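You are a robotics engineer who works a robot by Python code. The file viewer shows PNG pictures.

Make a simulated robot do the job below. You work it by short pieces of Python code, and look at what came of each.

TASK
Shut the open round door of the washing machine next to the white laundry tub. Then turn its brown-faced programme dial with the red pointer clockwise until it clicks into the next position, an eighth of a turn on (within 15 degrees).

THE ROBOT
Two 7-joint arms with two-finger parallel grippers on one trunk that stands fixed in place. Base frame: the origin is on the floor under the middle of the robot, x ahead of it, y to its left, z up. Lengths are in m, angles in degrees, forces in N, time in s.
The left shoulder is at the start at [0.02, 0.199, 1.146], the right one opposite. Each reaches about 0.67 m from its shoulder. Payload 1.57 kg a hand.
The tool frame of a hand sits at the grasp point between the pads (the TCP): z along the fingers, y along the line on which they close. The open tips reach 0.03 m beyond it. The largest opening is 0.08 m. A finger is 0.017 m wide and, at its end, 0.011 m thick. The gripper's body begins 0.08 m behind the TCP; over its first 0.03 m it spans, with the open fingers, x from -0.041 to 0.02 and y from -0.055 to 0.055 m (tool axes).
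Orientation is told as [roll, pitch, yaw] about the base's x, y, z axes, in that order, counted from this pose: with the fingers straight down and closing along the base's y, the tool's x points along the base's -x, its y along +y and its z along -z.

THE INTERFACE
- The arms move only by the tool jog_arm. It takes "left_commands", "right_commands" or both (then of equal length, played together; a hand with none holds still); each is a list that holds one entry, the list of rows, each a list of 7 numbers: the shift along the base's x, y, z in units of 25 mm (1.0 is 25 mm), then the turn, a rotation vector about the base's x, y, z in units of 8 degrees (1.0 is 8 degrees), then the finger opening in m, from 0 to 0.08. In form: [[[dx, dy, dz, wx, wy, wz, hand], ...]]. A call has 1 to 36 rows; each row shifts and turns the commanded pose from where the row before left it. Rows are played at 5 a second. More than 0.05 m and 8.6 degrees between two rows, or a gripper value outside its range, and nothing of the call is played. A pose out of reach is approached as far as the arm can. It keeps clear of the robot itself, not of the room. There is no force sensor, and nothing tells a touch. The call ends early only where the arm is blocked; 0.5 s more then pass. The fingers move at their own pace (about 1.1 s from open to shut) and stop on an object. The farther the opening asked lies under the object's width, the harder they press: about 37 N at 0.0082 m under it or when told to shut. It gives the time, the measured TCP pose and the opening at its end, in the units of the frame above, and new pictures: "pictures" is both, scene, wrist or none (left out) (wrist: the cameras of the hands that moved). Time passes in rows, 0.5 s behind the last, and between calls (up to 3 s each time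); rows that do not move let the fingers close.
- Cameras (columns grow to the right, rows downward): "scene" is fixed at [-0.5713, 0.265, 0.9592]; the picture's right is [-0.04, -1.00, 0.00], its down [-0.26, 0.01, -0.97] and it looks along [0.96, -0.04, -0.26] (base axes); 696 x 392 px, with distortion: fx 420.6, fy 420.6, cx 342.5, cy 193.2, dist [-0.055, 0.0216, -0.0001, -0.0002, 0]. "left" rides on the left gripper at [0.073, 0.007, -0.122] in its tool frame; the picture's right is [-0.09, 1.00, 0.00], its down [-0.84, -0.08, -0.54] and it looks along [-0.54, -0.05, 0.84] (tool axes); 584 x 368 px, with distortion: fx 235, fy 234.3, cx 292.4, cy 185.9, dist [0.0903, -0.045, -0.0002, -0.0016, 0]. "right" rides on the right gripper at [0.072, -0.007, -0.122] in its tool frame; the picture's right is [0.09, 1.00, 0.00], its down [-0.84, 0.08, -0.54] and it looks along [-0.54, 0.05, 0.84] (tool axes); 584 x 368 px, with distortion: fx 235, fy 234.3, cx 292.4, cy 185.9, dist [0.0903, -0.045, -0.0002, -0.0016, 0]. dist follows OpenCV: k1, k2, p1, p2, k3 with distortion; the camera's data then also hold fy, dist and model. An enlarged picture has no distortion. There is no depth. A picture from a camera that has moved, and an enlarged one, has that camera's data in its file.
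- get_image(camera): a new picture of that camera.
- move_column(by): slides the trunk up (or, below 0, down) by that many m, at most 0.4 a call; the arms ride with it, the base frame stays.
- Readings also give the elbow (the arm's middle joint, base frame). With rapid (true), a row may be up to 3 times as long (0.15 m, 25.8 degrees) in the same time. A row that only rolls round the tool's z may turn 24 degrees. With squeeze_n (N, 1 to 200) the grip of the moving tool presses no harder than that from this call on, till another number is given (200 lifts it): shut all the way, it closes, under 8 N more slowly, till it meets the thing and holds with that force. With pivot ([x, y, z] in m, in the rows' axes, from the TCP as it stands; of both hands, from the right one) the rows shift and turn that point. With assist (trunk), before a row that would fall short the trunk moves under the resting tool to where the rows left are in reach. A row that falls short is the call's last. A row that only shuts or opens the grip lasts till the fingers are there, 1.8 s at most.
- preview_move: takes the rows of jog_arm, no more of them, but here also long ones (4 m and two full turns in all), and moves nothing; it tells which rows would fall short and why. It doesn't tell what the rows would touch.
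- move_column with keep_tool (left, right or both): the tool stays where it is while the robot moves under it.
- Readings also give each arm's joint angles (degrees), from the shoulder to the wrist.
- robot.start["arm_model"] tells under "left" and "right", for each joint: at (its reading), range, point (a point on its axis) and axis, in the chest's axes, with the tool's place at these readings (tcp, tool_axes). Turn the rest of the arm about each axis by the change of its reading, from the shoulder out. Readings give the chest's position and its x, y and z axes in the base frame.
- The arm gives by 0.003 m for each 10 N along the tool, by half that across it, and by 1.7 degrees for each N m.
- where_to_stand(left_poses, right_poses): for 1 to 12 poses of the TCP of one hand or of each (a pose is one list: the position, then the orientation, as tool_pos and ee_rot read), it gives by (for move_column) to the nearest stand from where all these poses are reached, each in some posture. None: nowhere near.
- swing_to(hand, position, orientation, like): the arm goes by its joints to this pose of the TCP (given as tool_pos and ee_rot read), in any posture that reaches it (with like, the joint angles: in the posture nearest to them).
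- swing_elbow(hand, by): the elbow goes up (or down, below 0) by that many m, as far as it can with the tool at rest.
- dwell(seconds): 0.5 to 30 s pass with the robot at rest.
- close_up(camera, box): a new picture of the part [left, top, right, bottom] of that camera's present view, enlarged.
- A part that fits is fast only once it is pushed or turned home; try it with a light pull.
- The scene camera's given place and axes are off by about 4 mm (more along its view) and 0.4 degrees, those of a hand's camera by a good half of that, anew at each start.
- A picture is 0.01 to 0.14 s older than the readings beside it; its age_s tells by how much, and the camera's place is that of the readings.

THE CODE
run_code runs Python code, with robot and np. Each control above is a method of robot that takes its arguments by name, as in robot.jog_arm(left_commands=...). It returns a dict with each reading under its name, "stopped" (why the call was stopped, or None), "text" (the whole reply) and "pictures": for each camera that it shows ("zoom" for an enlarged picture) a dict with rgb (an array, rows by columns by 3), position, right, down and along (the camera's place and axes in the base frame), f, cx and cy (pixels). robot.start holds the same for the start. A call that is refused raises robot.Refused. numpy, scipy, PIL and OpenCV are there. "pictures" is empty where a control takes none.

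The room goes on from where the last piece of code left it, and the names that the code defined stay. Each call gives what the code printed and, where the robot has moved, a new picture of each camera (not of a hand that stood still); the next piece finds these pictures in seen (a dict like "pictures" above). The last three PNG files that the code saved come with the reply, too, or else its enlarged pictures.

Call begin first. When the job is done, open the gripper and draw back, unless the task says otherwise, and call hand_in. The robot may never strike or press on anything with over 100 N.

Request:
begin()

```text
The code runs in /workdir/runs/start0.
time: 0.0
left_tool_pos: [0.2635, 0.3113, 0.9594]
left_ee_rot: [0.0, 0.0, 0.0]
left_grip_width: 0.08
left_joint angles: [35.9, 72.9, -22.1, 122.3, 86.0, -109.9, 40.0]
left_elbow: [0.0893, 0.4272, 1.0971]
right_tool_pos: [0.2932, 0.025, 0.9777]
right_ee_rot: [0.1, 0.0, 0.1]
right_grip_width: 0.0801
right_joint angles: [80.5, 1.9, -69.5, 92.5, -99.2, 110.3, -92.8]
right_elbow: [0.2574, -0.1821, 1.1159]
trunk travel left (down, up): [-0.521, 0.719]
chest position: [-0.0001, -0.0, 1.1465]
chest axes: [[1.0, 0.0, 0.0], [0.0, 1.0, 0.0], [0.0, 0.0, 1.0]]
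at 0 s; pictures: scene, right, left
```

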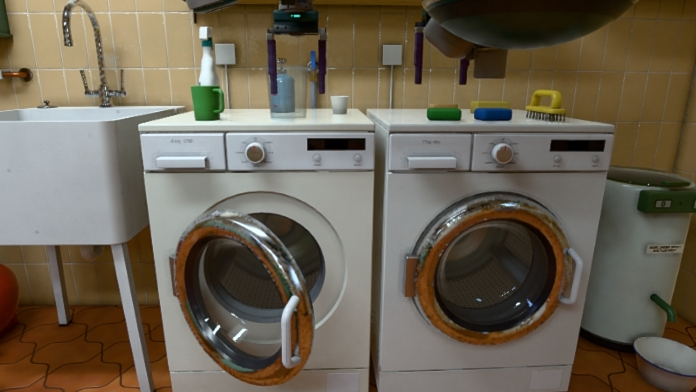

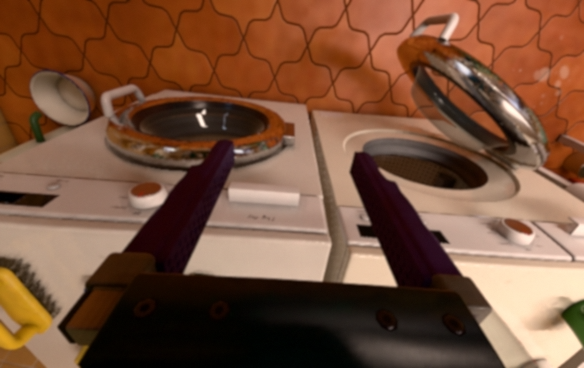

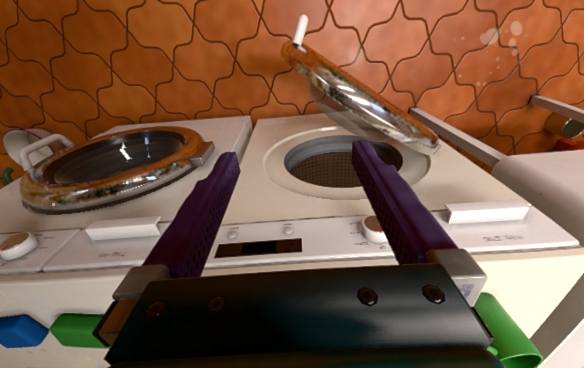

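```python
import json
print({k:(v if k not in('pictures','text') else '...') for k,v in robot.start.items()})
for c,p in robot.start['pictures'].items():
    print(c,{k:(v if k!='rgb' else v.shape) for k,v in p.items()})
r1=robot.close_up(camera='scene',box=[130,110,390,257])
r2=robot.close_up(camera='scene',box=[130,190,390,392])
r3=robot.close_up(camera='scene',box=[215,125,295,180])
print(r1['text'])
```

```text
{'stopped': None, 'text': '...', 'time': 0.0, 'left_tool_pos': [0.2635, 0.3113, 0.9594], 'left_ee_rot': [0.0, 0.0, 0.0], 'left_grip_width': 0.08, 'left_joint angles': [35.9, 72.9, -22.1, 122.3, 86.0, -109.9, 40.0], 'left_elbow': [0.0893, 0.4272, 1.0971], 'right_tool_pos': [0.2932, 0.025, 0.9777], 'right_ee_rot': [0.1, 0.0, 0.1], 'right_grip_width': 0.0801, 'right_joint angles': [80.5, 1.9, -69.5, 92.5, -99.2, 110.3, -92.8], 'right_elbow': [0.2574, -0.1821, 1.1159], 'trunk travel left (down, up)': [-0.521, 0.719], 'chest position': [-0.0001, -0.0, 1.1465], 'chest axes': [[1.0, 0.0, 0.0], [0.0, 1.0, 0.0], [0.0, 0.0, 1.0]], 'pictures': '...', 'arm_model': {'left': {'at': [35.88, 72.95, -22.07, 122.31, 85.98, -109.89, 39.98], 'range': [[-66.0, 170.0], [-23.0, 147.0], [-147.0, 147.0], [2.0, 144.0], [-164.0, 164.0], [-115.0, 115.0], [-172.0, 172.0]], 'point': [[0.02, 0.1378, 0.0], [0.02, 0.1989, 0.0], [0.0323, 0.2675, -0.017], [0.0863, 0.4247, -0.0502], [0.1545, 0.4017, -0.0279], [0.2627, 0.311, 0.0232], [0.2627, 0.311, -0.0318]], 'axis': [[0.0, -1.0, 0.0], [0.8102, 0.0, 0.5862], [-0.1719, -0.956, 0.2376], [0.2149, -0.2718, -0.9381], [-0.7206, 0.6041, -0.3401], [-0.6425, -0.7663, 0.0001], [0.0001, 0.0001, 1.0]], 'slides': [False, False, False, False, False, False, False], 'tcp': [0.2627, 0.311, -0.1868], 'tool_axes': [[-1.0, -0.0001, 0.0001], [-0.0001, 1.0, -0.0001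], [-0.0001, -0.0001, -1.0]]}, 'right': {'at': [80.48, 1.93, -69.52, 92.47, -99.23, 110.29, -92.82], 'range': [[-66.0, 170.0], [-23.0, 147.0], [-147.0, 147.0], [2.0, 144.0], [-164.0, 164.0], [-115.0, 115.0], [-172.0, 172.0]], 'point': [[0.02, -0.1378, 0.0], [0.02, -0.1989, 0.0], [0.0907, -0.2014, -0.0119], [0.2581, -0.1825, -0.0306], [0.2873, -0.1161, -0.0101], [0.2942, 0.0246, 0.042], [0.2942, 0.0246, -0.013]], 'axis': [[0.0, -1.0, 0.0], [-0.1654, 0.0, -0.9862], [0.9857, -0.0336, -0.1653], [0.1433, -0.3497, 0.9258], [0.0464, 0.9368, 0.3467], [-0.9988, 0.0494, 0.0001], [-0.0001, -0.0001, -1.0]], 'slides': [False, False, False, False, False, False, False], 'tcp': [0.2942, 0.0245, -0.168], 'tool_axes': [[-1.0, 0.0003, 0.0001], [0.0003, 1.0, -0.0001], [-0.0001, -0.0001, -1.0]]}}}
scene {'position': array([-0.5713,  0.265 ,  0.9592]), 'right': array([-0.0441, -0.999 ,  0.    ]), 'down': array([-0.2598,  0.0115, -0.9656]), 'along': array([ 0.9646, -0.0426, -0.2601]), 'f': 420.6, 'cx': 342.5, 'cy': 193.2, 'fy': 420.6, 'dist': array([-0.055 ,  0.0216, -0.0001, -0.0002,  0.    ]), 'model': 'radial', 'age_s': 0.055, 'rgb': (392, 696, 3)}
right {'position': array([0.2213, 0.0173, 1.1009]), 'right': array([-9.360e-02,  9.956e-01,  2.000e-04]), 'down': array([0.8365, 0.0785, 0.5423]), 'along': array([ 0.5399,  0.0509, -0.8401]), 'f': 235.0, 'cx': 292.4, 'cy': 185.9, 'fy': 234.3, 'dist': array([ 0.0903, -0.045 , -0.0002, -0.0016,  0.    ]), 'model': 'radial', 'age_s': 0.028, 'rgb': (368, 584, 3)}
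left {'position': array([0.1888, 0.3176, 1.0809]), 'right': array([ 0.0931,  0.9957, -0.0015]), 'down': array([ 0.8372, -0.0774,  0.5413]), 'along': array([ 0.5388, -0.0516, -0.8408]), 'f': 235.0, 'cx': 292.4, 'cy': 185.9, 'fy': 234.3, 'dist': array([ 0.0903, -0.045 , -0.0002, -0.0016,  0.    ]), 'model': 'radial', 'age_s': 0.055, 'rgb': (368, 584, 3)}
2.61 times; it has an f, cx and cy of its own
at 0 s; pictures: 002_zoom.png, 003_zoom.png, 004_zoom.png
```

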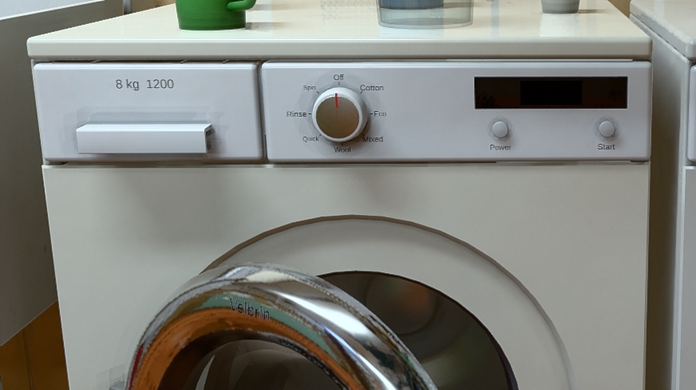

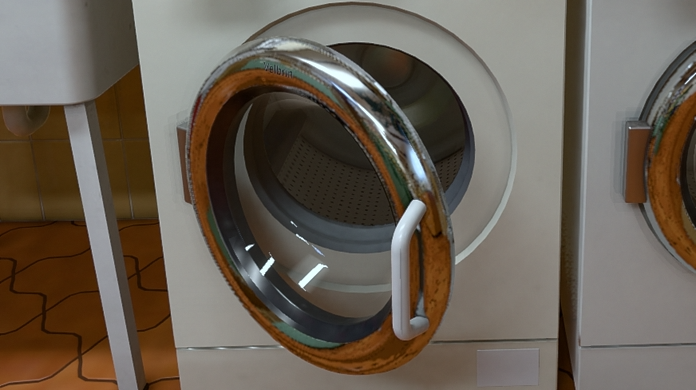

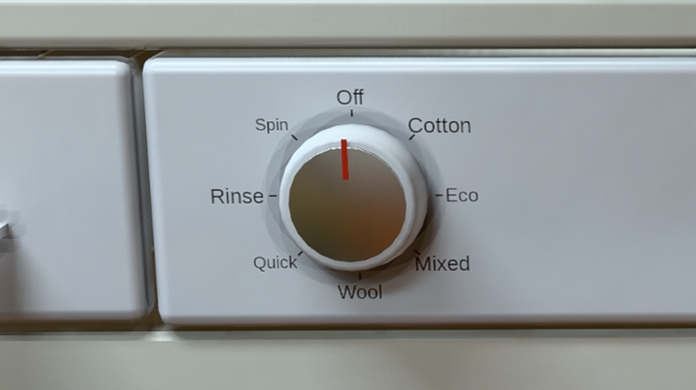

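```python
import cv2
from PIL import Image
from scipy.spatial.transform import Rotation as Rot
def Kd(p):
    K=np.array([[p['f'],0,p['cx']],[0,p.get('fy',p['f']),p['cy']],[0,0,1.]])
    d=np.array(p.get('dist',np.zeros(5)),float)
    return K,d
def Rm(p): return np.array([p['right'],p['down'],p['along']],float)
def ray(p,uv):
    K,d=Kd(p)
    x=cv2.undistortPointsIter(np.array([[uv]],float),K,d,None,None,(3,100,1e-9))[0,0]
    v=Rm(p).T@np.array([x[0],x[1],1.]); return np.array(p['position'],float),v/np.linalg.norm(v)
def proj(p,X):
    K,d=Kd(p); X=np.atleast_2d(np.array(X,float))
    Xc=(X-np.array(p['position']))@Rm(p).T
    return cv2.projectPoints(Xc,np.zeros(3),np.zeros(3),K,d)[0][:,0,:]
def tri(*obs):
    A=np.zeros((3,3));b=np.zeros(3);rs=[]
    for p,uv in obs:
        o,v=ray(p,uv);M=np.eye(3)-np.outer(v,v);A+=M;b+=M@o;rs.append((o,M))
    X=np.linalg.solve(A,b)
    return X,[round(float(np.linalg.norm(M@(X-o))),4) for o,M in rs]
def hit(p,uv,ax,val):
    o,v=ray(p,uv);return o+v*(val-o[ax])/v[ax]
def save(p,name,s=1):
    im=Image.fromarray(p['rgb'])
    if s!=1: im=im.resize((int(im.width*s),int(im.height*s)),Image.LANCZOS)
    im.save(name)
S0=robot.start['pictures']
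Z1=r1['pictures']['zoom'];Z2=r2['pictures']['zoom'];Z3=r3['pictures']['zoom']
print({k:v for k,v in Z3.items() if k!='rgb'})
ZR1=robot.close_up(camera='right',box=[384,170,584,296])['pictures']['zoom']
ZR2=robot.close_up(camera='right',box=[320,0,584,200])['pictures']['zoom']
ZL1=robot.close_up(camera='left',box=[220,0,500,200])['pictures']['zoom']
```

```text
{'position': array([-0.5713,  0.265 ,  0.9592]), 'right': array([-0.0441, -0.999 ,  0.    ]), 'down': array([-0.2598,  0.0115, -0.9656]), 'along': array([ 0.9646, -0.0426, -0.2601]), 'f': 2956.7, 'cx': 965.8, 'cy': 482.5, 'age_s': 0.055}
at 0 s; pictures: 005_zoom.png, 006_zoom.png, 007_zoom.png
```

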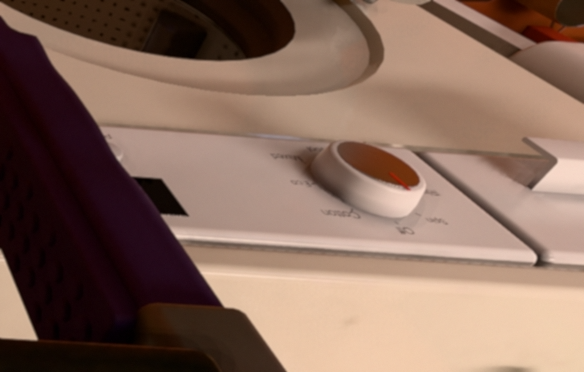

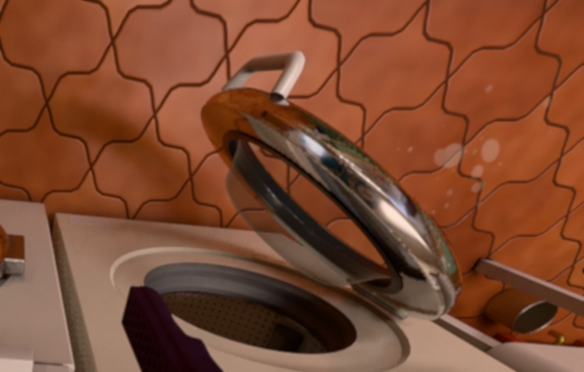

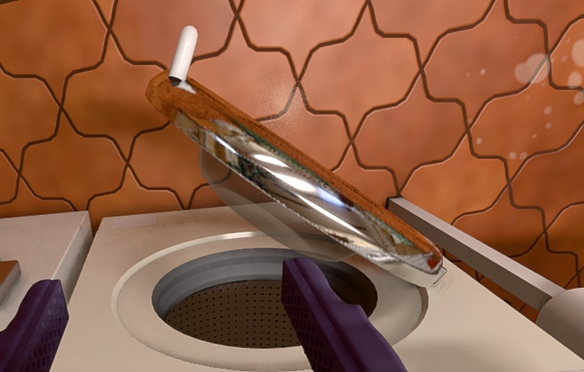

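```python
np.set_printoptions(precision=4,suppress=True)
print('dial face',tri((Z3,(347,205)),(ZR1,(378,165))))
print('pointer in',tri((Z3,(346,179)),(ZR1,(391,173))))
print('pointer edge',tri((Z3,(344,147)),(ZR1,(406,186))))
print('Off',tri((Z3,(350,97)),(ZR1,(406,230))))
print('Cotton',tri((Z3,(440,125)),(ZR1,(341,213))))
print('seam top',tri((Z1,(262,62)),(ZR1,(541,264))))
print('seam bot',tri((Z1,(267,162)),(ZR1,(418,152))))
print('h top att',tri((Z2,(417,207)),(ZR2,(279,98)),(ZL1,(177,78))))
print('h top elbow',tri((Z2,(400,237)),(ZR2,(296,58)),(ZL1,(190,32))))
print('h bot elbow',tri((Z2,(402,330)),(ZR2,(252,64))))
print('h bot att',tri((Z2,(420,325)),(ZR2,(230,88))))
print('machine bottom right', hit(ZL1,(104,217),2,0.0),hit(ZR2,(57,214),2,0.0))
```

```text
dial face (array([0.4747, 0.438 , 0.7812]), [0.0005, 0.0005])
pointer in (array([0.4726, 0.4374, 0.7907]), [0.0007, 0.0007])
pointer edge (array([0.4725, 0.4374, 0.8019]), [0.0008, 0.0008])
Off (array([0.4932, 0.4378, 0.8169]), [0.0007, 0.0007])
Cotton (array([0.4932, 0.4062, 0.8064]), [0.0009, 0.0009])
seam top (array([0.4984, 0.5109, 0.8313]), [0.0005, 0.0005])
seam bot (array([0.4948, 0.5135, 0.7361]), [0.0019, 0.0019])
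h top att (array([0.2121, 0.3266, 0.5215]), [0.0027, 0.0013, 0.0027])
h top elbow (array([0.1723, 0.3412, 0.507 ]), [0.0042, 0.0041, 0.0008])
h bot elbow (array([0.176 , 0.344 , 0.3914]), [0.0035, 0.0035])
h bot att (array([0.2061, 0.3284, 0.3755]), [0.0016, 0.0016])
machine bottom right [0.5025 0.1315 0.    ] [ 0.5101  0.1405 -0.    ]
at 0 s; pictures: none, as the robot has not moved
```

```python
Z4=robot.close_up(camera='scene',box=[150,195,350,392])['pictures']['zoom']
Z5=robot.close_up(camera='scene',box=[390,180,610,360])['pictures']['zoom']
ZR3=robot.close_up(camera='right',box=[85,70,315,200])['pictures']['zoom']
for a in (Z4,Z5,ZR3): print({k:v for k,v in a.items() if k in('f','cx','cy')},a['rgb'].shape)
P=S0['scene']
for n,uv in dict(tl=(43,166),tr=(649,166)).items(): print(n,hit(Z1,uv,0,0.495))
print('ring top',hit(Z1,(350,216),0,0.495),'ring right',hit(Z2,(518,145),0,0.495))
```

```text
{'f': 814.3, 'cx': 530.7, 'cy': -3.5} (390, 696, 3)
{'f': 887.7, 'cx': 8.1, 'cy': 28.2} (390, 696, 3)
{'f': 621.0, 'cx': 524.1, 'cy': 318.1} (372, 584, 3)
tl [0.495  0.7281 0.7325]
tr [0.495  0.1363 0.7269]
ring top [0.495  0.4345 0.6788] ring right [0.495  0.2024 0.4608]
at 0 s; pictures: 008_zoom.png, 009_zoom.png, 010_zoom.png
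```

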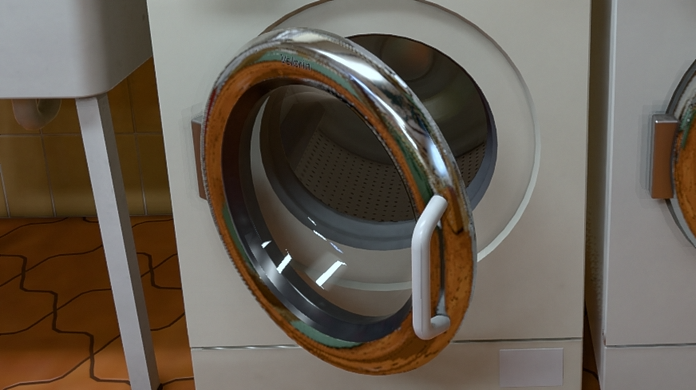

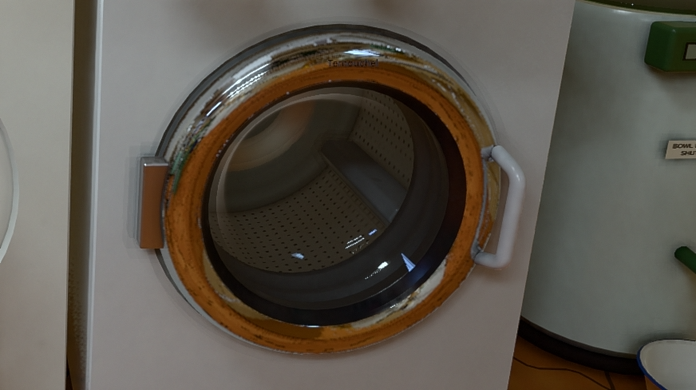

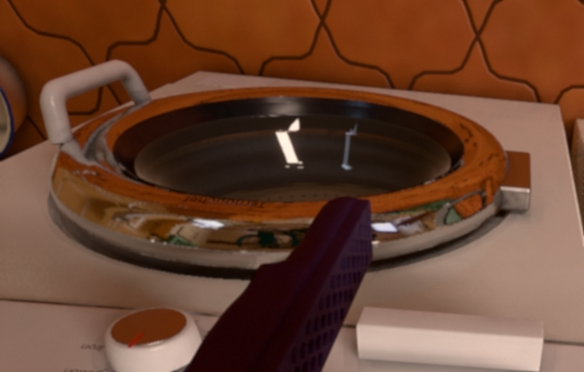

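```python
print('hinge top',tri((Z5,(144,166)),(ZR3,(530,192))))
print('hinge bot',tri((Z5,(139,247)),(ZR3,(530,153))))
print('h top att',tri((Z5,(490,153)),(ZR3,(63,140))))
print('h top elb',tri((Z5,(517,178)),(ZR3,(52,95))))
print('h bot elb',tri((Z5,(503,258)),(ZR3,(123,68))))
print('h bot att',tri((Z5,(478,256)),(ZR3,(143,97))))
print('text',tri((Z5,(353,62)),(ZR3,(245,206))))
print('R dial',tri((S0['scene'],(504,154)),(ZR3,(148,329))))
print('L hinge',hit(Z4,(192,122),0,0.455),hit(Z4,(200,197),0,0.455))
R0=np.array([[-1,0,0],[0,1,0],[0,0,-1.]])
def Rtool(rpy): return Rot.from_euler('xyz',rpy,degrees=True).as_matrix()@R0
def rpy_of(R): return Rot.from_matrix(R@R0.T).as_euler('xyz',degrees=True)
print(Rtool([0,-45,0]), Rtool([0,-90,0]))
for pit in (-45,-60,-75,-90):
    poses=[[0.24,0.40,0.58,0,pit,-30],[0.33,0.33,0.58,0,pit,-15],[0.42,0.30,0.58,0,pit,0]]
    print(pit,robot.where_to_stand(left_poses=poses)['text'])
print(robot.where_to_stand(left_poses=[[0.47,0.437,0.781,0,-90,0],[0.40,0.437,0.781,0,-90,0]])['text'])
```

```text
hinge top (array([0.4552, 0.0468, 0.5001]), [0.0015, 0.0015])
hinge bot (array([0.4512, 0.0484, 0.3888]), [0.0026, 0.0026])
h top att (array([ 0.438 , -0.3918,  0.519 ]), [0.0054, 0.0054])
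h top elb (array([ 0.4021, -0.405 ,  0.5004]), [0.0032, 0.0032])
h bot elb (array([ 0.3977, -0.3985,  0.3931]), [0.0011, 0.0011])
h bot att (array([ 0.4318, -0.3907,  0.3774]), [0.0035, 0.0035])
text (array([ 0.4313, -0.1895,  0.641 ]), [0.0053, 0.0053])
R dial (array([ 0.4572, -0.1927,  0.7806]), [0.0021, 0.0021])
L hinge [0.455  0.6728 0.5141] [0.455  0.6739 0.4029]
[[-0.7071  0.      0.7071]
 [ 0.      1.      0.    ]
 [-0.7071  0.     -0.7071]] [[-0.  0.  1.]
 [ 0.  1.  0.]
 [-1.  0. -0.]]
-45 by: -0.2
-60 by: -0.3
-75 by: -0.3
-90 by: -0.4
by: -0.3
at 0 s; pictures: scene
```

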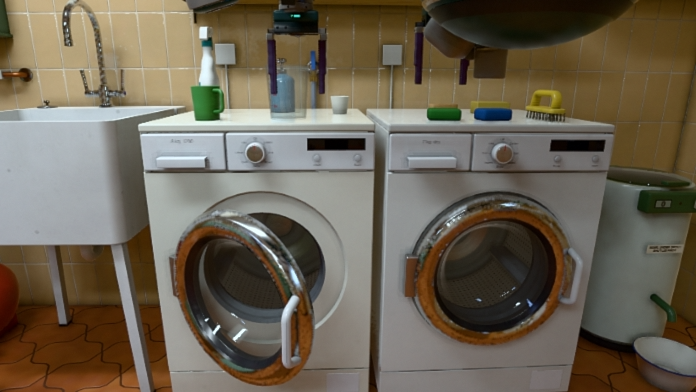

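```python
state=dict(robot.start)
def upd(r):
    global state
    for k,v in r.items():
        if k not in('pictures','text'): state[k]=v
    return r
def rows_to(hand,pos,rpy,grip,step=0.02,astep=6,frm=None,nmin=1):
    p0=np.array(state[hand+'_tool_pos']) if frm is None else np.array(frm[0])
    Ra=Rtool(state[hand+'_ee_rot']) if frm is None else Rtool(frm[1])
    Rb=Rtool(rpy)
    dp=np.array(pos)-p0; rv=Rot.from_matrix(Rb@Ra.T).as_rotvec(degrees=True)
    n=int(max(nmin,np.ceil(np.linalg.norm(dp)/step),np.ceil(np.linalg.norm(rv)/astep)))
    return [[*(dp/n/0.025).tolist(),*(rv/n/8).tolist(),grip] for _ in range(n)]
def show(r):
    print('stopped',r['stopped'])
    for k in r:
        if k.startswith(('left','right','time','chest p')): print(' ',k,r[k])
def jog(hand,rows,**kw):
    r=upd(robot.jog_arm(**{hand+'_commands':[rows]},**kw)); return r
rows=rows_to('left',[0.15,0.44,0.93],[0,-45,-20],0.08)
print(len(rows))
print(robot.preview_move(left_commands=[rows])['text'])
print('tub leg',hit(ZL1,(395,200),2,0))
```

```text
9
every row is in reach
tub leg [0.5262 0.8211 0.    ]
at 0 s; pictures: scene
```

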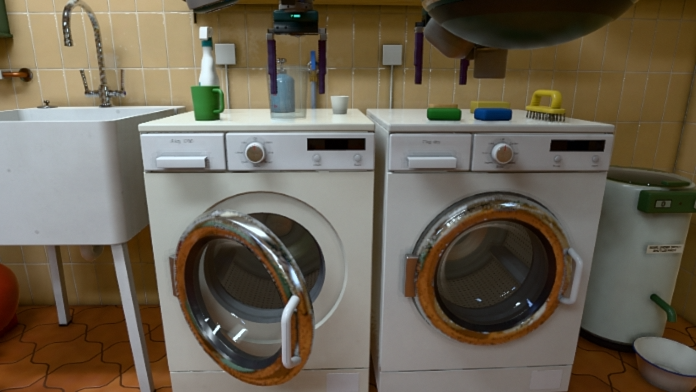

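```python
r=jog('left',rows,pictures='both'); show(r)
PA=r['pictures']
```

```text
stopped None
  time 2.9
  left_tool_pos [0.149, 0.4403, 0.9294]
  left_ee_rot [0.0, -45.2, -20.0]
  left_grip_width 0.08
  left_joint angles [-40.0, 25.6, 81.6, 112.4, 92.9, -96.2, -55.4]
  left_elbow [-0.1111, 0.3245, 0.9877]
  right_tool_pos [0.2931, 0.0248, 0.9777]
  right_ee_rot [0.1, 0.0, 0.1]
  right_grip_width 0.0801
  right_joint angles [80.6, 1.9, -69.4, 92.4, -99.1, 110.4, -92.8]
  right_elbow [0.2568, -0.1812, 1.1139]
  left joints allow a turn about the tool's z of [110.0, -230.0]
  chest position [-0.0013, -0.0007, 1.1448]
at 3 s; pictures: scene, left
```

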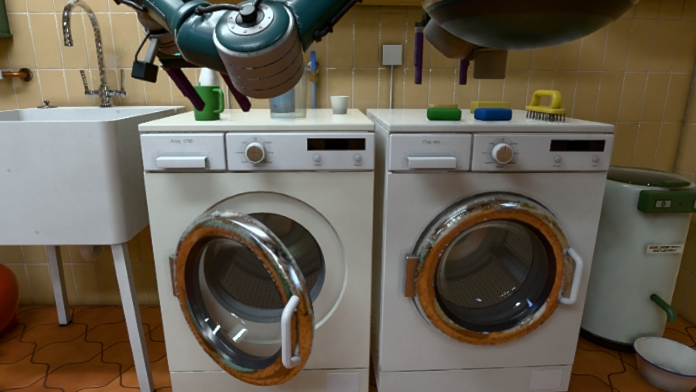

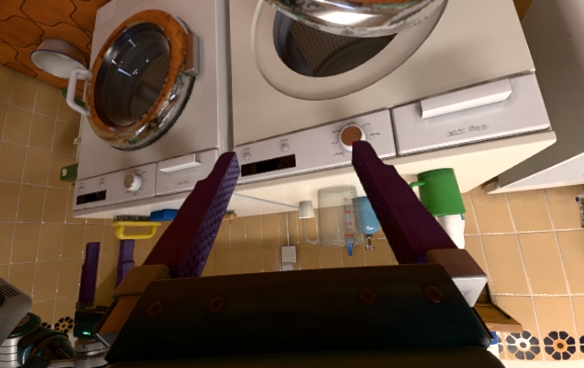

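```python
r=upd(robot.move_column(by=-0.2)); show(r)
PB={c:robot.get_image(camera=c)['pictures'][c] for c in('left','right','scene')}
save(PB['left'],'bl.png',2); save(PB['right'],'br.png',2)
```

```text
stopped None
  time 5.9
  left_tool_pos [0.1495, 0.4406, 0.7302]
  left_ee_rot [0.1, -45.0, -19.8]
  left_grip_width 0.08
  left_joint angles [-40.2, 25.5, 81.2, 112.5, 92.6, -95.8, -55.6]
  left_elbow [-0.1087, 0.3253, 0.7869]
  right_tool_pos [0.295, 0.0246, 0.7802]
  right_ee_rot [0.1, 0.0, 0.1]
  right_grip_width 0.0801
  right_joint angles [80.4, 2.0, -69.7, 92.6, -99.2, 110.2, -92.8]
  right_elbow [0.2599, -0.1844, 0.9175]
  chest position [-0.0002, 0.0012, 0.9474]
at 6 s; pictures: scene, right, left, bl.png, br.png
```

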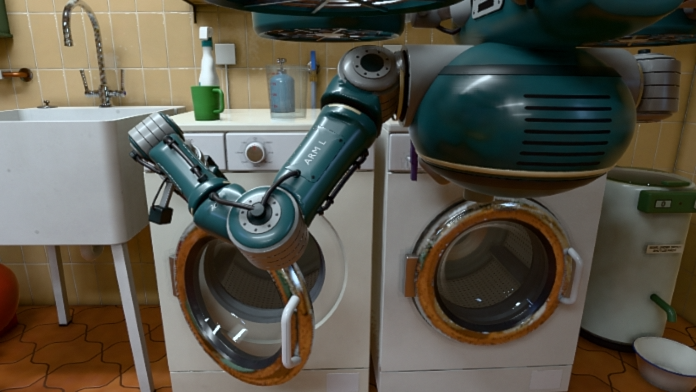

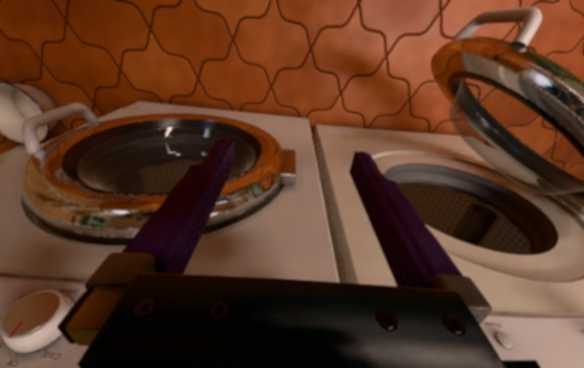

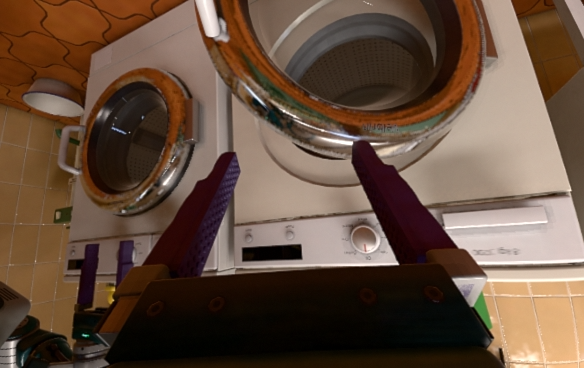

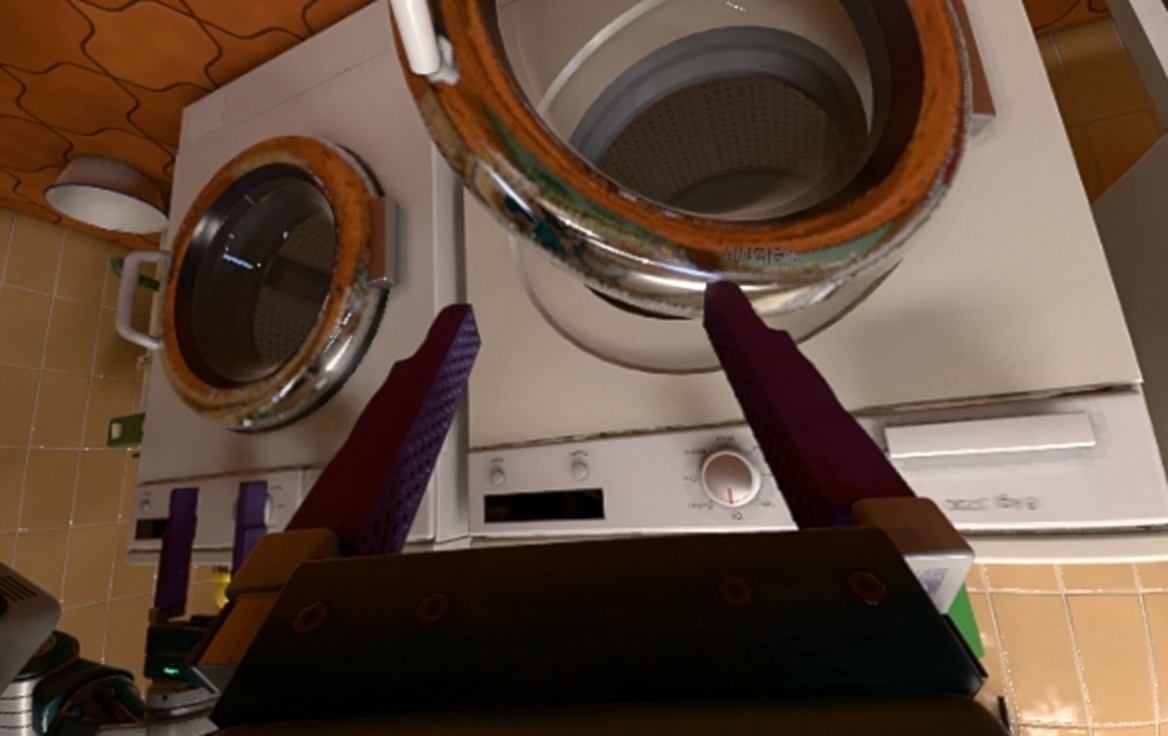

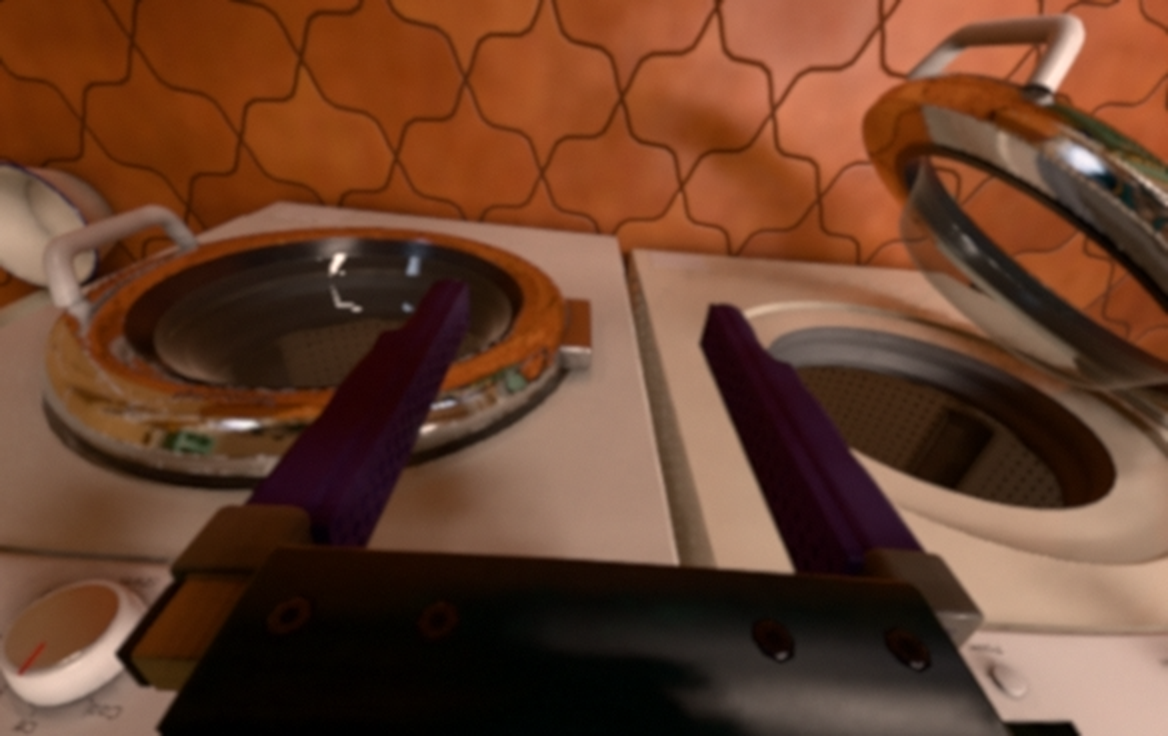

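```python
L=PB['left'];Rr=PB['right']
h=lambda u,v:((u+0.5)/2-0.5,(v+0.5)/2-0.5)
print('dial',tri((Z3,(347,205)),(ZR1,(378,165)),(L,h(728,479))))
print('text',tri((Z4,(295,62)),(L,h(762,255))))
print('hinge',tri((Z4,(192,122)),(L,h(994,117))))
print('h top att',tri((Z2,(417,207)),(ZR2,(279,98)),(ZL1,(177,78)),(L,h(445,65)),(Rr,h(1040,92))))
print('h top elbow',tri((Z2,(400,237)),(ZR2,(296,58)),(ZL1,(190,32)),(Rr,h(1067,30))))
print('start btn',tri((Z1,(607,129)),(L,h(497,476)),(Rr,h(1012,682))) )
print('power btn',tri((Z1,(500,129)),(L,h(580,468)),(Rr,h(1012,682))) )
print('start btn',tri((Z1,(607,129)),(L,h(497,476))), 'power',tri((Z1,(500,129)),(L,h(580,468))) )
print('panel bl',tri((Z1,(43,164)),(L,h(1141,385))),'panel br',tri((Z1,(650,164)),(L,h(470,450))))
print('R hinge',tri((Z5,(144,166)),(ZR3,(530,192)),(Rr,h(591,348)),(L,h(386,280))))
ZS=robot.close_up(camera='scene',box=[150,0,696,200])['pictures']['zoom']
```

```text
dial (array([0.4753, 0.4378, 0.7793]), [0.0023, 0.0011, 0.0033])
text (array([0.3044, 0.4924, 0.6475]), [0.0024, 0.0024])
hinge (array([0.4441, 0.6664, 0.519 ]), [0.002, 0.002])
h top att (array([0.2141, 0.3287, 0.5187]), [0.0018, 0.0013, 0.0055, 0.0079, 0.0026])
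h top elbow (array([0.1731, 0.3407, 0.5047]), [0.0056, 0.0027, 0.0018, 0.0036])
start btn (array([0.4325, 0.2065, 0.7774]), [0.0228, 0.0208, 0.0235])
power btn (array([0.4949, 0.2839, 0.7618]), [0.0035, 0.0047, 0.0014])
start btn (array([0.4968, 0.1777, 0.7615]), [0.0028, 0.0028]) power (array([0.4989, 0.2827, 0.7609]), [0.004, 0.004])
panel bl (array([0.5592, 0.7559, 0.7209]), [0.0002, 0.0002]) panel br (array([0.5043, 0.134 , 0.7261]), [0.0008, 0.0008])
R hinge (array([0.4528, 0.0461, 0.5009]), [0.0026, 0.0017, 0.0044, 0.0018])
at 6 s; pictures: 026_zoom.png
```

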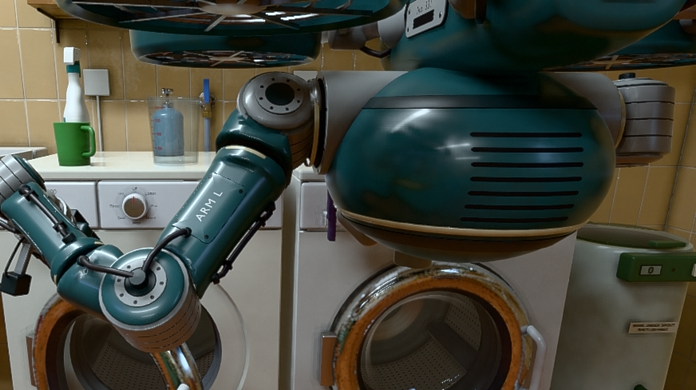

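```python
from scipy.optimize import least_squares
def circ(c,th,R,n=360,off=0):
    t=np.linspace(0,2*np.pi,n,endpoint=False); a=np.radians(th)
    u=np.array([-np.sin(a),-np.cos(a),0]); nn=np.array([-np.cos(a),np.sin(a),0])
    return np.array(c)+off*nn+R*(np.outer(np.cos(t),u)+np.outer(np.sin(t),[0,0,1]))
obs=[(Z4,[(222,150),(228,115),(245,92),(275,78),(310,85),(345,105),(380,145),(405,195),(385,340),(350,348),(315,338),(280,312),(250,272),(230,220)]),
     (L,[h(*x) for x in [(470,0),(485,50),(520,110),(570,165),(630,205),(700,222),(770,222),(840,195),(890,140),(915,70),(922,20)]])]
def res(q):
    C=circ(q[:3],q[3],q[4],2000);out=[]
    for p,pts in obs:
        for uv in pts:
            o,v=ray(p,uv); d=C-o; e=np.linalg.norm(d-np.outer(d@v,v),axis=1); out.append(e.min())
    return out
f=least_squares(res,[0.32,0.49,0.45,35,0.17],diff_step=1e-3,x_scale=[.01,.01,.01,2,.01]);print(f.x,np.round(f.fun,4))
def overlay(p,curves,name,s=2):
    im=cv2.resize(p['rgb'],None,fx=s,fy=s,interpolation=cv2.INTER_CUBIC)
    for C,col in curves:
        C=np.atleast_2d(C); Xc=(C-p['position'])@Rm(p).T
        ok=(Xc[:,2]>0.02)&(np.hypot(Xc[:,0],Xc[:,1])<1.5*Xc[:,2])
        if not ok.any(): continue
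        for u,v in proj(p,C[ok]): cv2.circle(im,(int((u+.5)*s),int((v+.5)*s)),1 if len(C)>5 else 4,col,-1)
    Image.fromarray(im).save(name)
q=f.x
cs=[(circ(q[:3],q[3],q[4],120),(0,255,0)),(circ(q[:3],q[3],q[4]+0.022,120,0.005),(0,255,255)),(circ(q[:3],q[3],0.225,120,-0.02),(255,0,255))]
overlay(ZL1,cs,'o1.png');overlay(ZR2,cs,'o2.png');overlay(Z4,cs,'o3.png')
```

```text
[ 0.3013  0.4848  0.4567 35.3424  0.1664] [0.0003 0.0034 0.0038 0.0054 0.003  0.0033 0.0013 0.0009 0.0021 0.001
 0.004  0.0055 0.0048 0.0008 0.0076 0.0039 0.0004 0.0032 0.0053 0.0025
 0.0002 0.0054 0.0114 0.0076 0.0003]
at 6 s; pictures: o1.png, o2.png, o3.png
```

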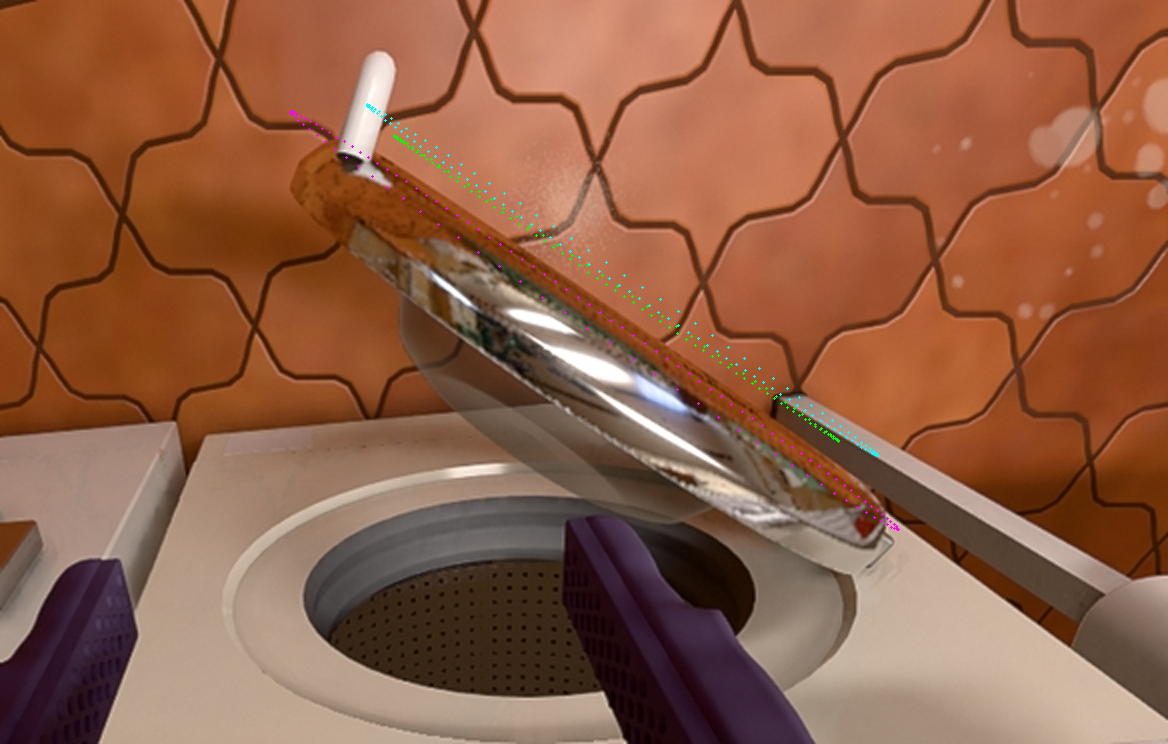

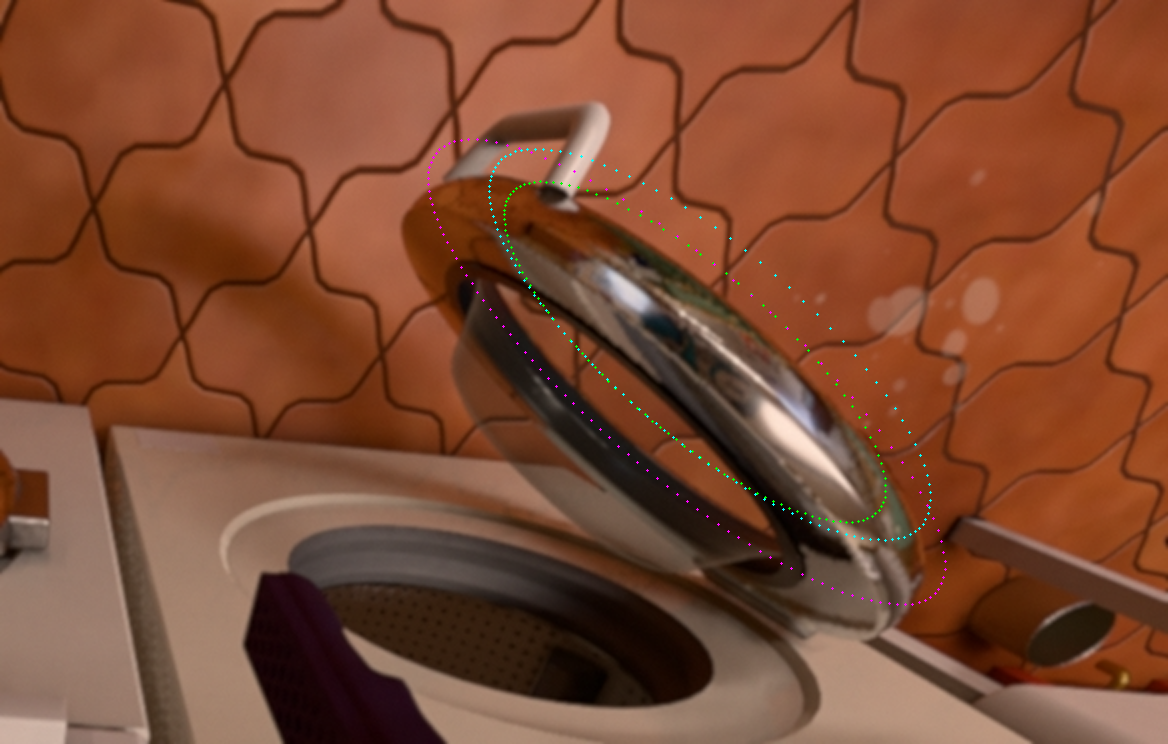

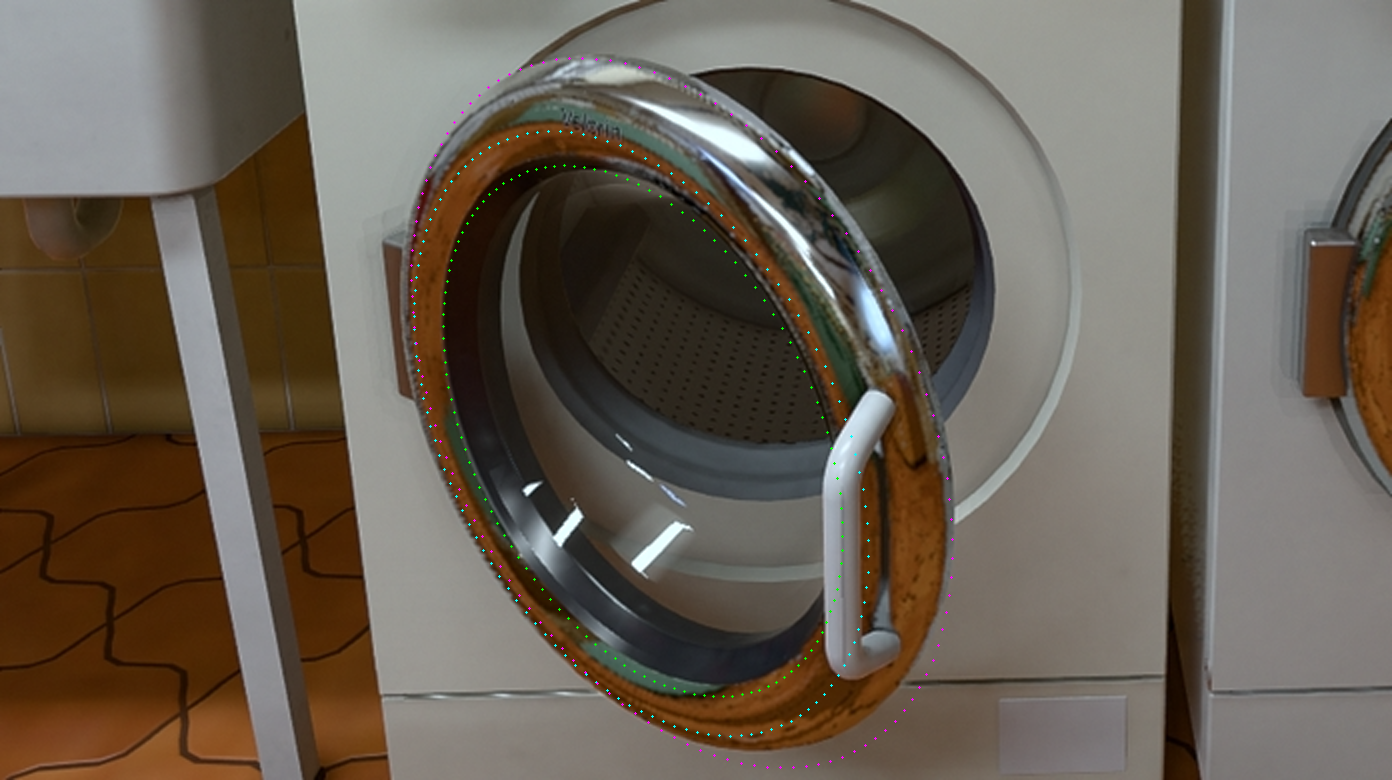

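```python
sil=[(ZL1,[(292,185),(305,157),(335,140),(400,168),(500,232),(600,297),(700,365),(800,440),(870,500),(885,520)]),
(ZR2,[(403,230),(415,205),(445,183),(500,177),(600,213),(680,265),(760,335),(830,415),(890,495),(920,560)]),
(Z4,[(405,300),(412,210),(440,140),(490,88),(600,56),(700,85),(800,165),(870,255),(925,370),(950,480),(945,570),(910,670),(850,728),(770,748),(680,730),(590,675),(510,590),(450,480),(420,400)]),
(L,[(410,95),(460,180),(530,245),(620,298),(690,318),(800,310),(880,265),(940,195),(968,110)])]
rays=[ray(p,h(*uv)) for p,pts in sil for uv in pts]
def res(q):
    C=circ(q[:3],q[3],q[4],1500);out=[]
    for o,v in rays:
        d=C-o; e=np.linalg.norm(d-np.outer(d@v,v),axis=1); out.append(e.min()-q[5])
    return out
f=least_squares(res,[0.335,0.475,0.45,35,0.195,0.025],x_scale=[.01,.01,.01,2,.01,.01]);print(f.x,np.round(f.fun,4))
q=f.x
cs=[(circ(q[:3],q[3],q[4]-0.005,120,q[5]),(0,255,0)),(circ(q[:3],q[3],q[4]+q[5],120,0),(255,0,255))]
overlay(ZL1,cs,'o1.png');overlay(L,cs,'o2.png');overlay(Z4,cs,'o3.png')
```

```text
[ 0.3422  0.4749  0.4483 35.0507  0.1954  0.0253] [ 0.0041  0.0018  0.0003  0.0009  0.0019  0.0034  0.0034  0.0001 -0.0038
 -0.0028  0.0032  0.0022 -0.     -0.0006  0.0002 -0.0001 -0.0015 -0.0037
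 -0.0029 -0.0001  0.0025  0.0046  0.006   0.0059  0.0051  0.0022 -0.0019
 -0.0026 -0.0024 -0.0015 -0.0026 -0.001  -0.0004 -0.0014 -0.0015 -0.0008
  0.0003 -0.0005  0.0015  0.0003  0.0003 -0.0016 -0.0002  0.0009 -0.0014
 -0.0069 -0.0069 -0.0021]
at 6 s; pictures: o1.png, o2.png, o3.png
```

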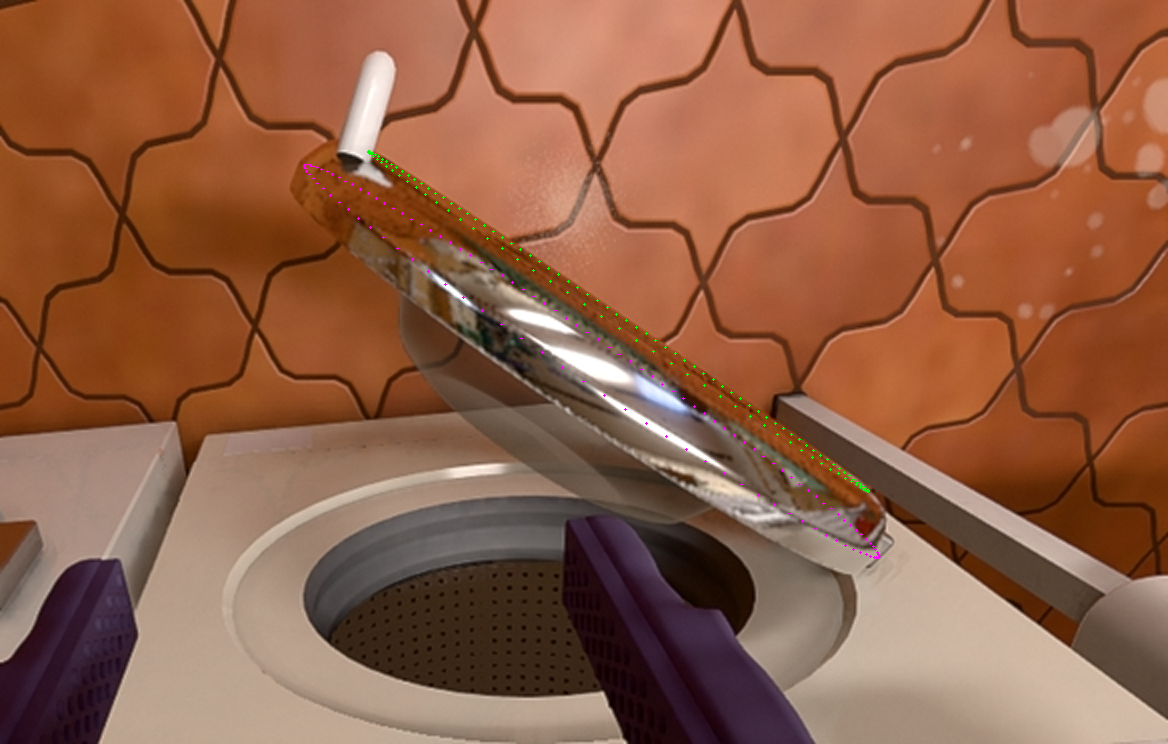

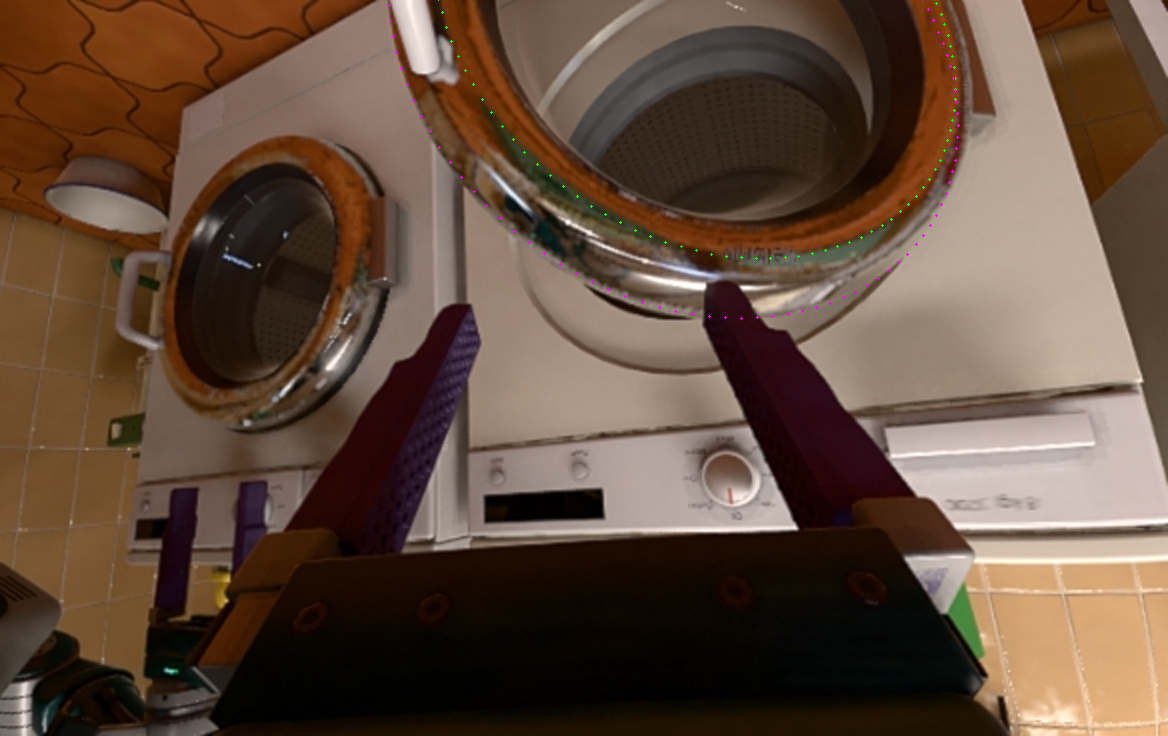

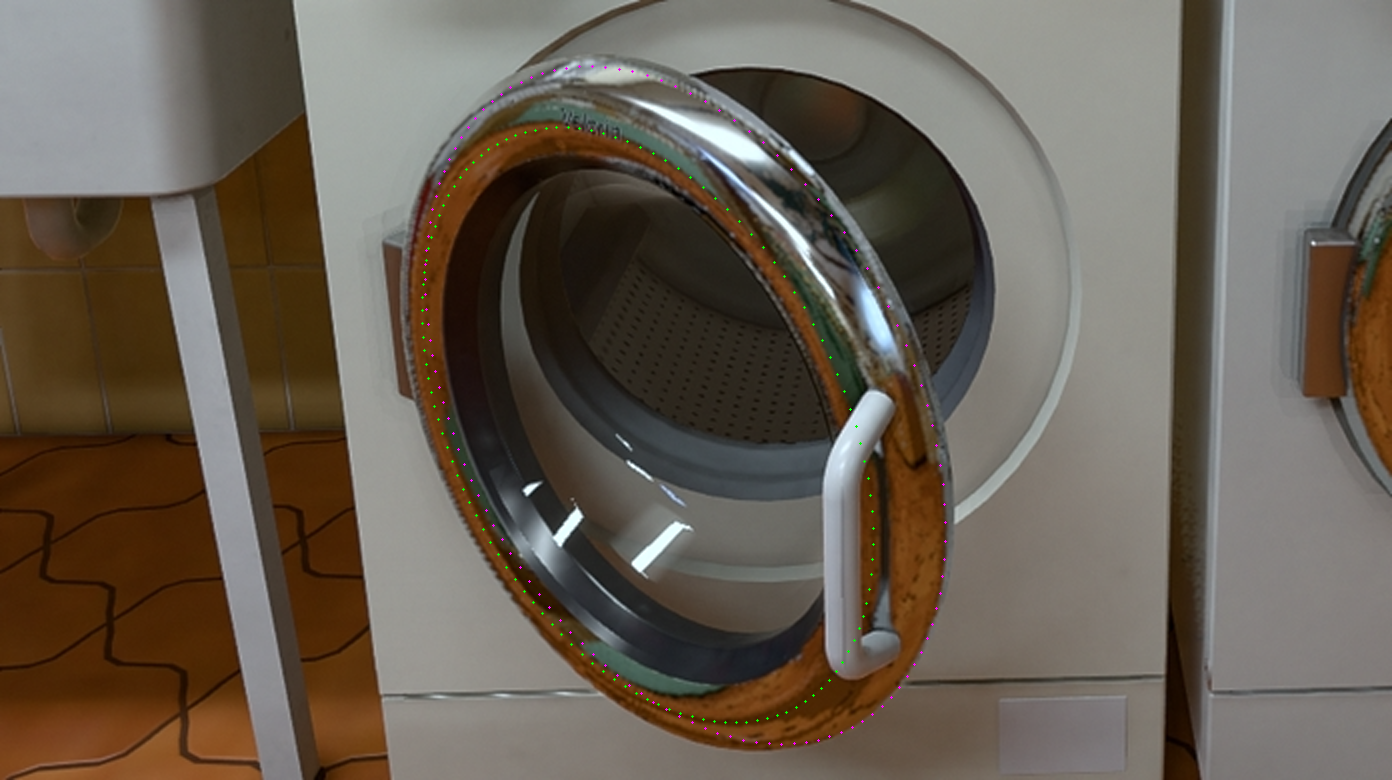

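```python
H=np.array([0.474,0.663,0.0])
def contact(th,off=0.0):
    a=np.radians(th); u=np.array([-np.sin(a),-np.cos(a),0]); nn=np.array([-np.cos(a),np.sin(a),0])
    return H+0.364*u+(0.025+off)*nn+np.array([0,0,0.582])
def pushpose(th,off=0.0,pit=-50):
    rpy=[0,pit,-np.clip(th,0,35)*20/35]
    R=Rtool(rpy)
    return contact(th,off)-R@np.array([-0.0085,0,0.03]),rpy
for th in (35,25,15,5,0): print(th,contact(th),pushpose(th))
pre=pushpose(35,0.04)
rows=rows_to('left',*pre,0.0)
allrows=list(rows);prev=pre
for th in (35,30,25,20,15,10,5,0,-2):
    nx=pushpose(th); allrows+=rows_to('left',*nx,0.0,frm=prev,step=0.05); prev=nx
print(len(rows),len(allrows),pre)
print(robot.preview_move(left_commands=[allrows])['text'])
```

```text
35 [0.2447 0.3792 0.582 ] (array([0.218 , 0.3889, 0.5948]), [0, -50, np.float64(-20.0)])
25 [0.2975 0.3437 0.582 ] (array([0.2699, 0.3507, 0.5948]), [0, -50, np.float64(-14.285714285714286)])
15 [0.3556 0.3179 0.582 ] (array([0.3275, 0.3221, 0.5948]), [0, -50, np.float64(-8.571428571428571)])
5 [0.4174 0.3026 0.582 ] (array([0.389 , 0.304 , 0.5948]), [0, -50, np.float64(-2.857142857142857)])
0 [0.449 0.299 0.582] (array([0.4206, 0.299 , 0.5948]), [0, -50, np.float64(0.0)])
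8 17 (array([0.1852, 0.4118, 0.5948]), [0, -50, np.float64(-20.0)])
every row is in reach
at 6 s; pictures: scene
```

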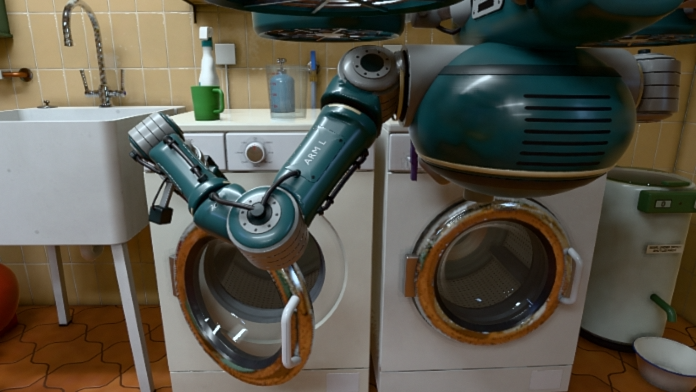

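```python
r=jog('left',[[0,0,0,0,0,0,0.0]])
rows=rows_to('left',*pre,0.0,step=0.012)
r=jog('left',rows,pictures='both'); show(r)
PC=r['pictures']; PC['right']=robot.get_image(camera='right')['pictures']['right']
cs=[(circ(q[:3],q[3],q[4]-0.005,120,q[5]),(0,255,0)),(circ(q[:3],q[3],q[4]+q[5],120,0),(255,0,255)),(contact(35),(255,0,0)),(contact(35,0.04),(0,0,255))]
overlay(PC['left'],cs,'o1.png');overlay(PC['right'],cs,'o2.png')
```

```text
stopped None
  time 10.1
  left_tool_pos [0.1846, 0.4117, 0.5963]
  left_ee_rot [0.4, -49.8, -20.5]
  left_grip_width 0.0
  left_joint angles [-29.4, 13.6, 61.3, 96.7, 80.5, -80.3, -78.7]
  left_elbow [-0.0807, 0.2773, 0.7412]
  right_tool_pos [0.2949, 0.0247, 0.7797]
  right_ee_rot [0.1, 0.0, 0.1]
  right_grip_width 0.0801
  right_joint angles [80.4, 2.0, -69.7, 92.6, -99.3, 110.1, -92.8]
  right_elbow [0.2599, -0.1844, 0.9175]
  left joints allow a turn about the tool's z of [90.0, -260.0]
  chest position [-0.0002, 0.0012, 0.9474]
at 10 s; pictures: scene, left, o1.png, o2.png
```

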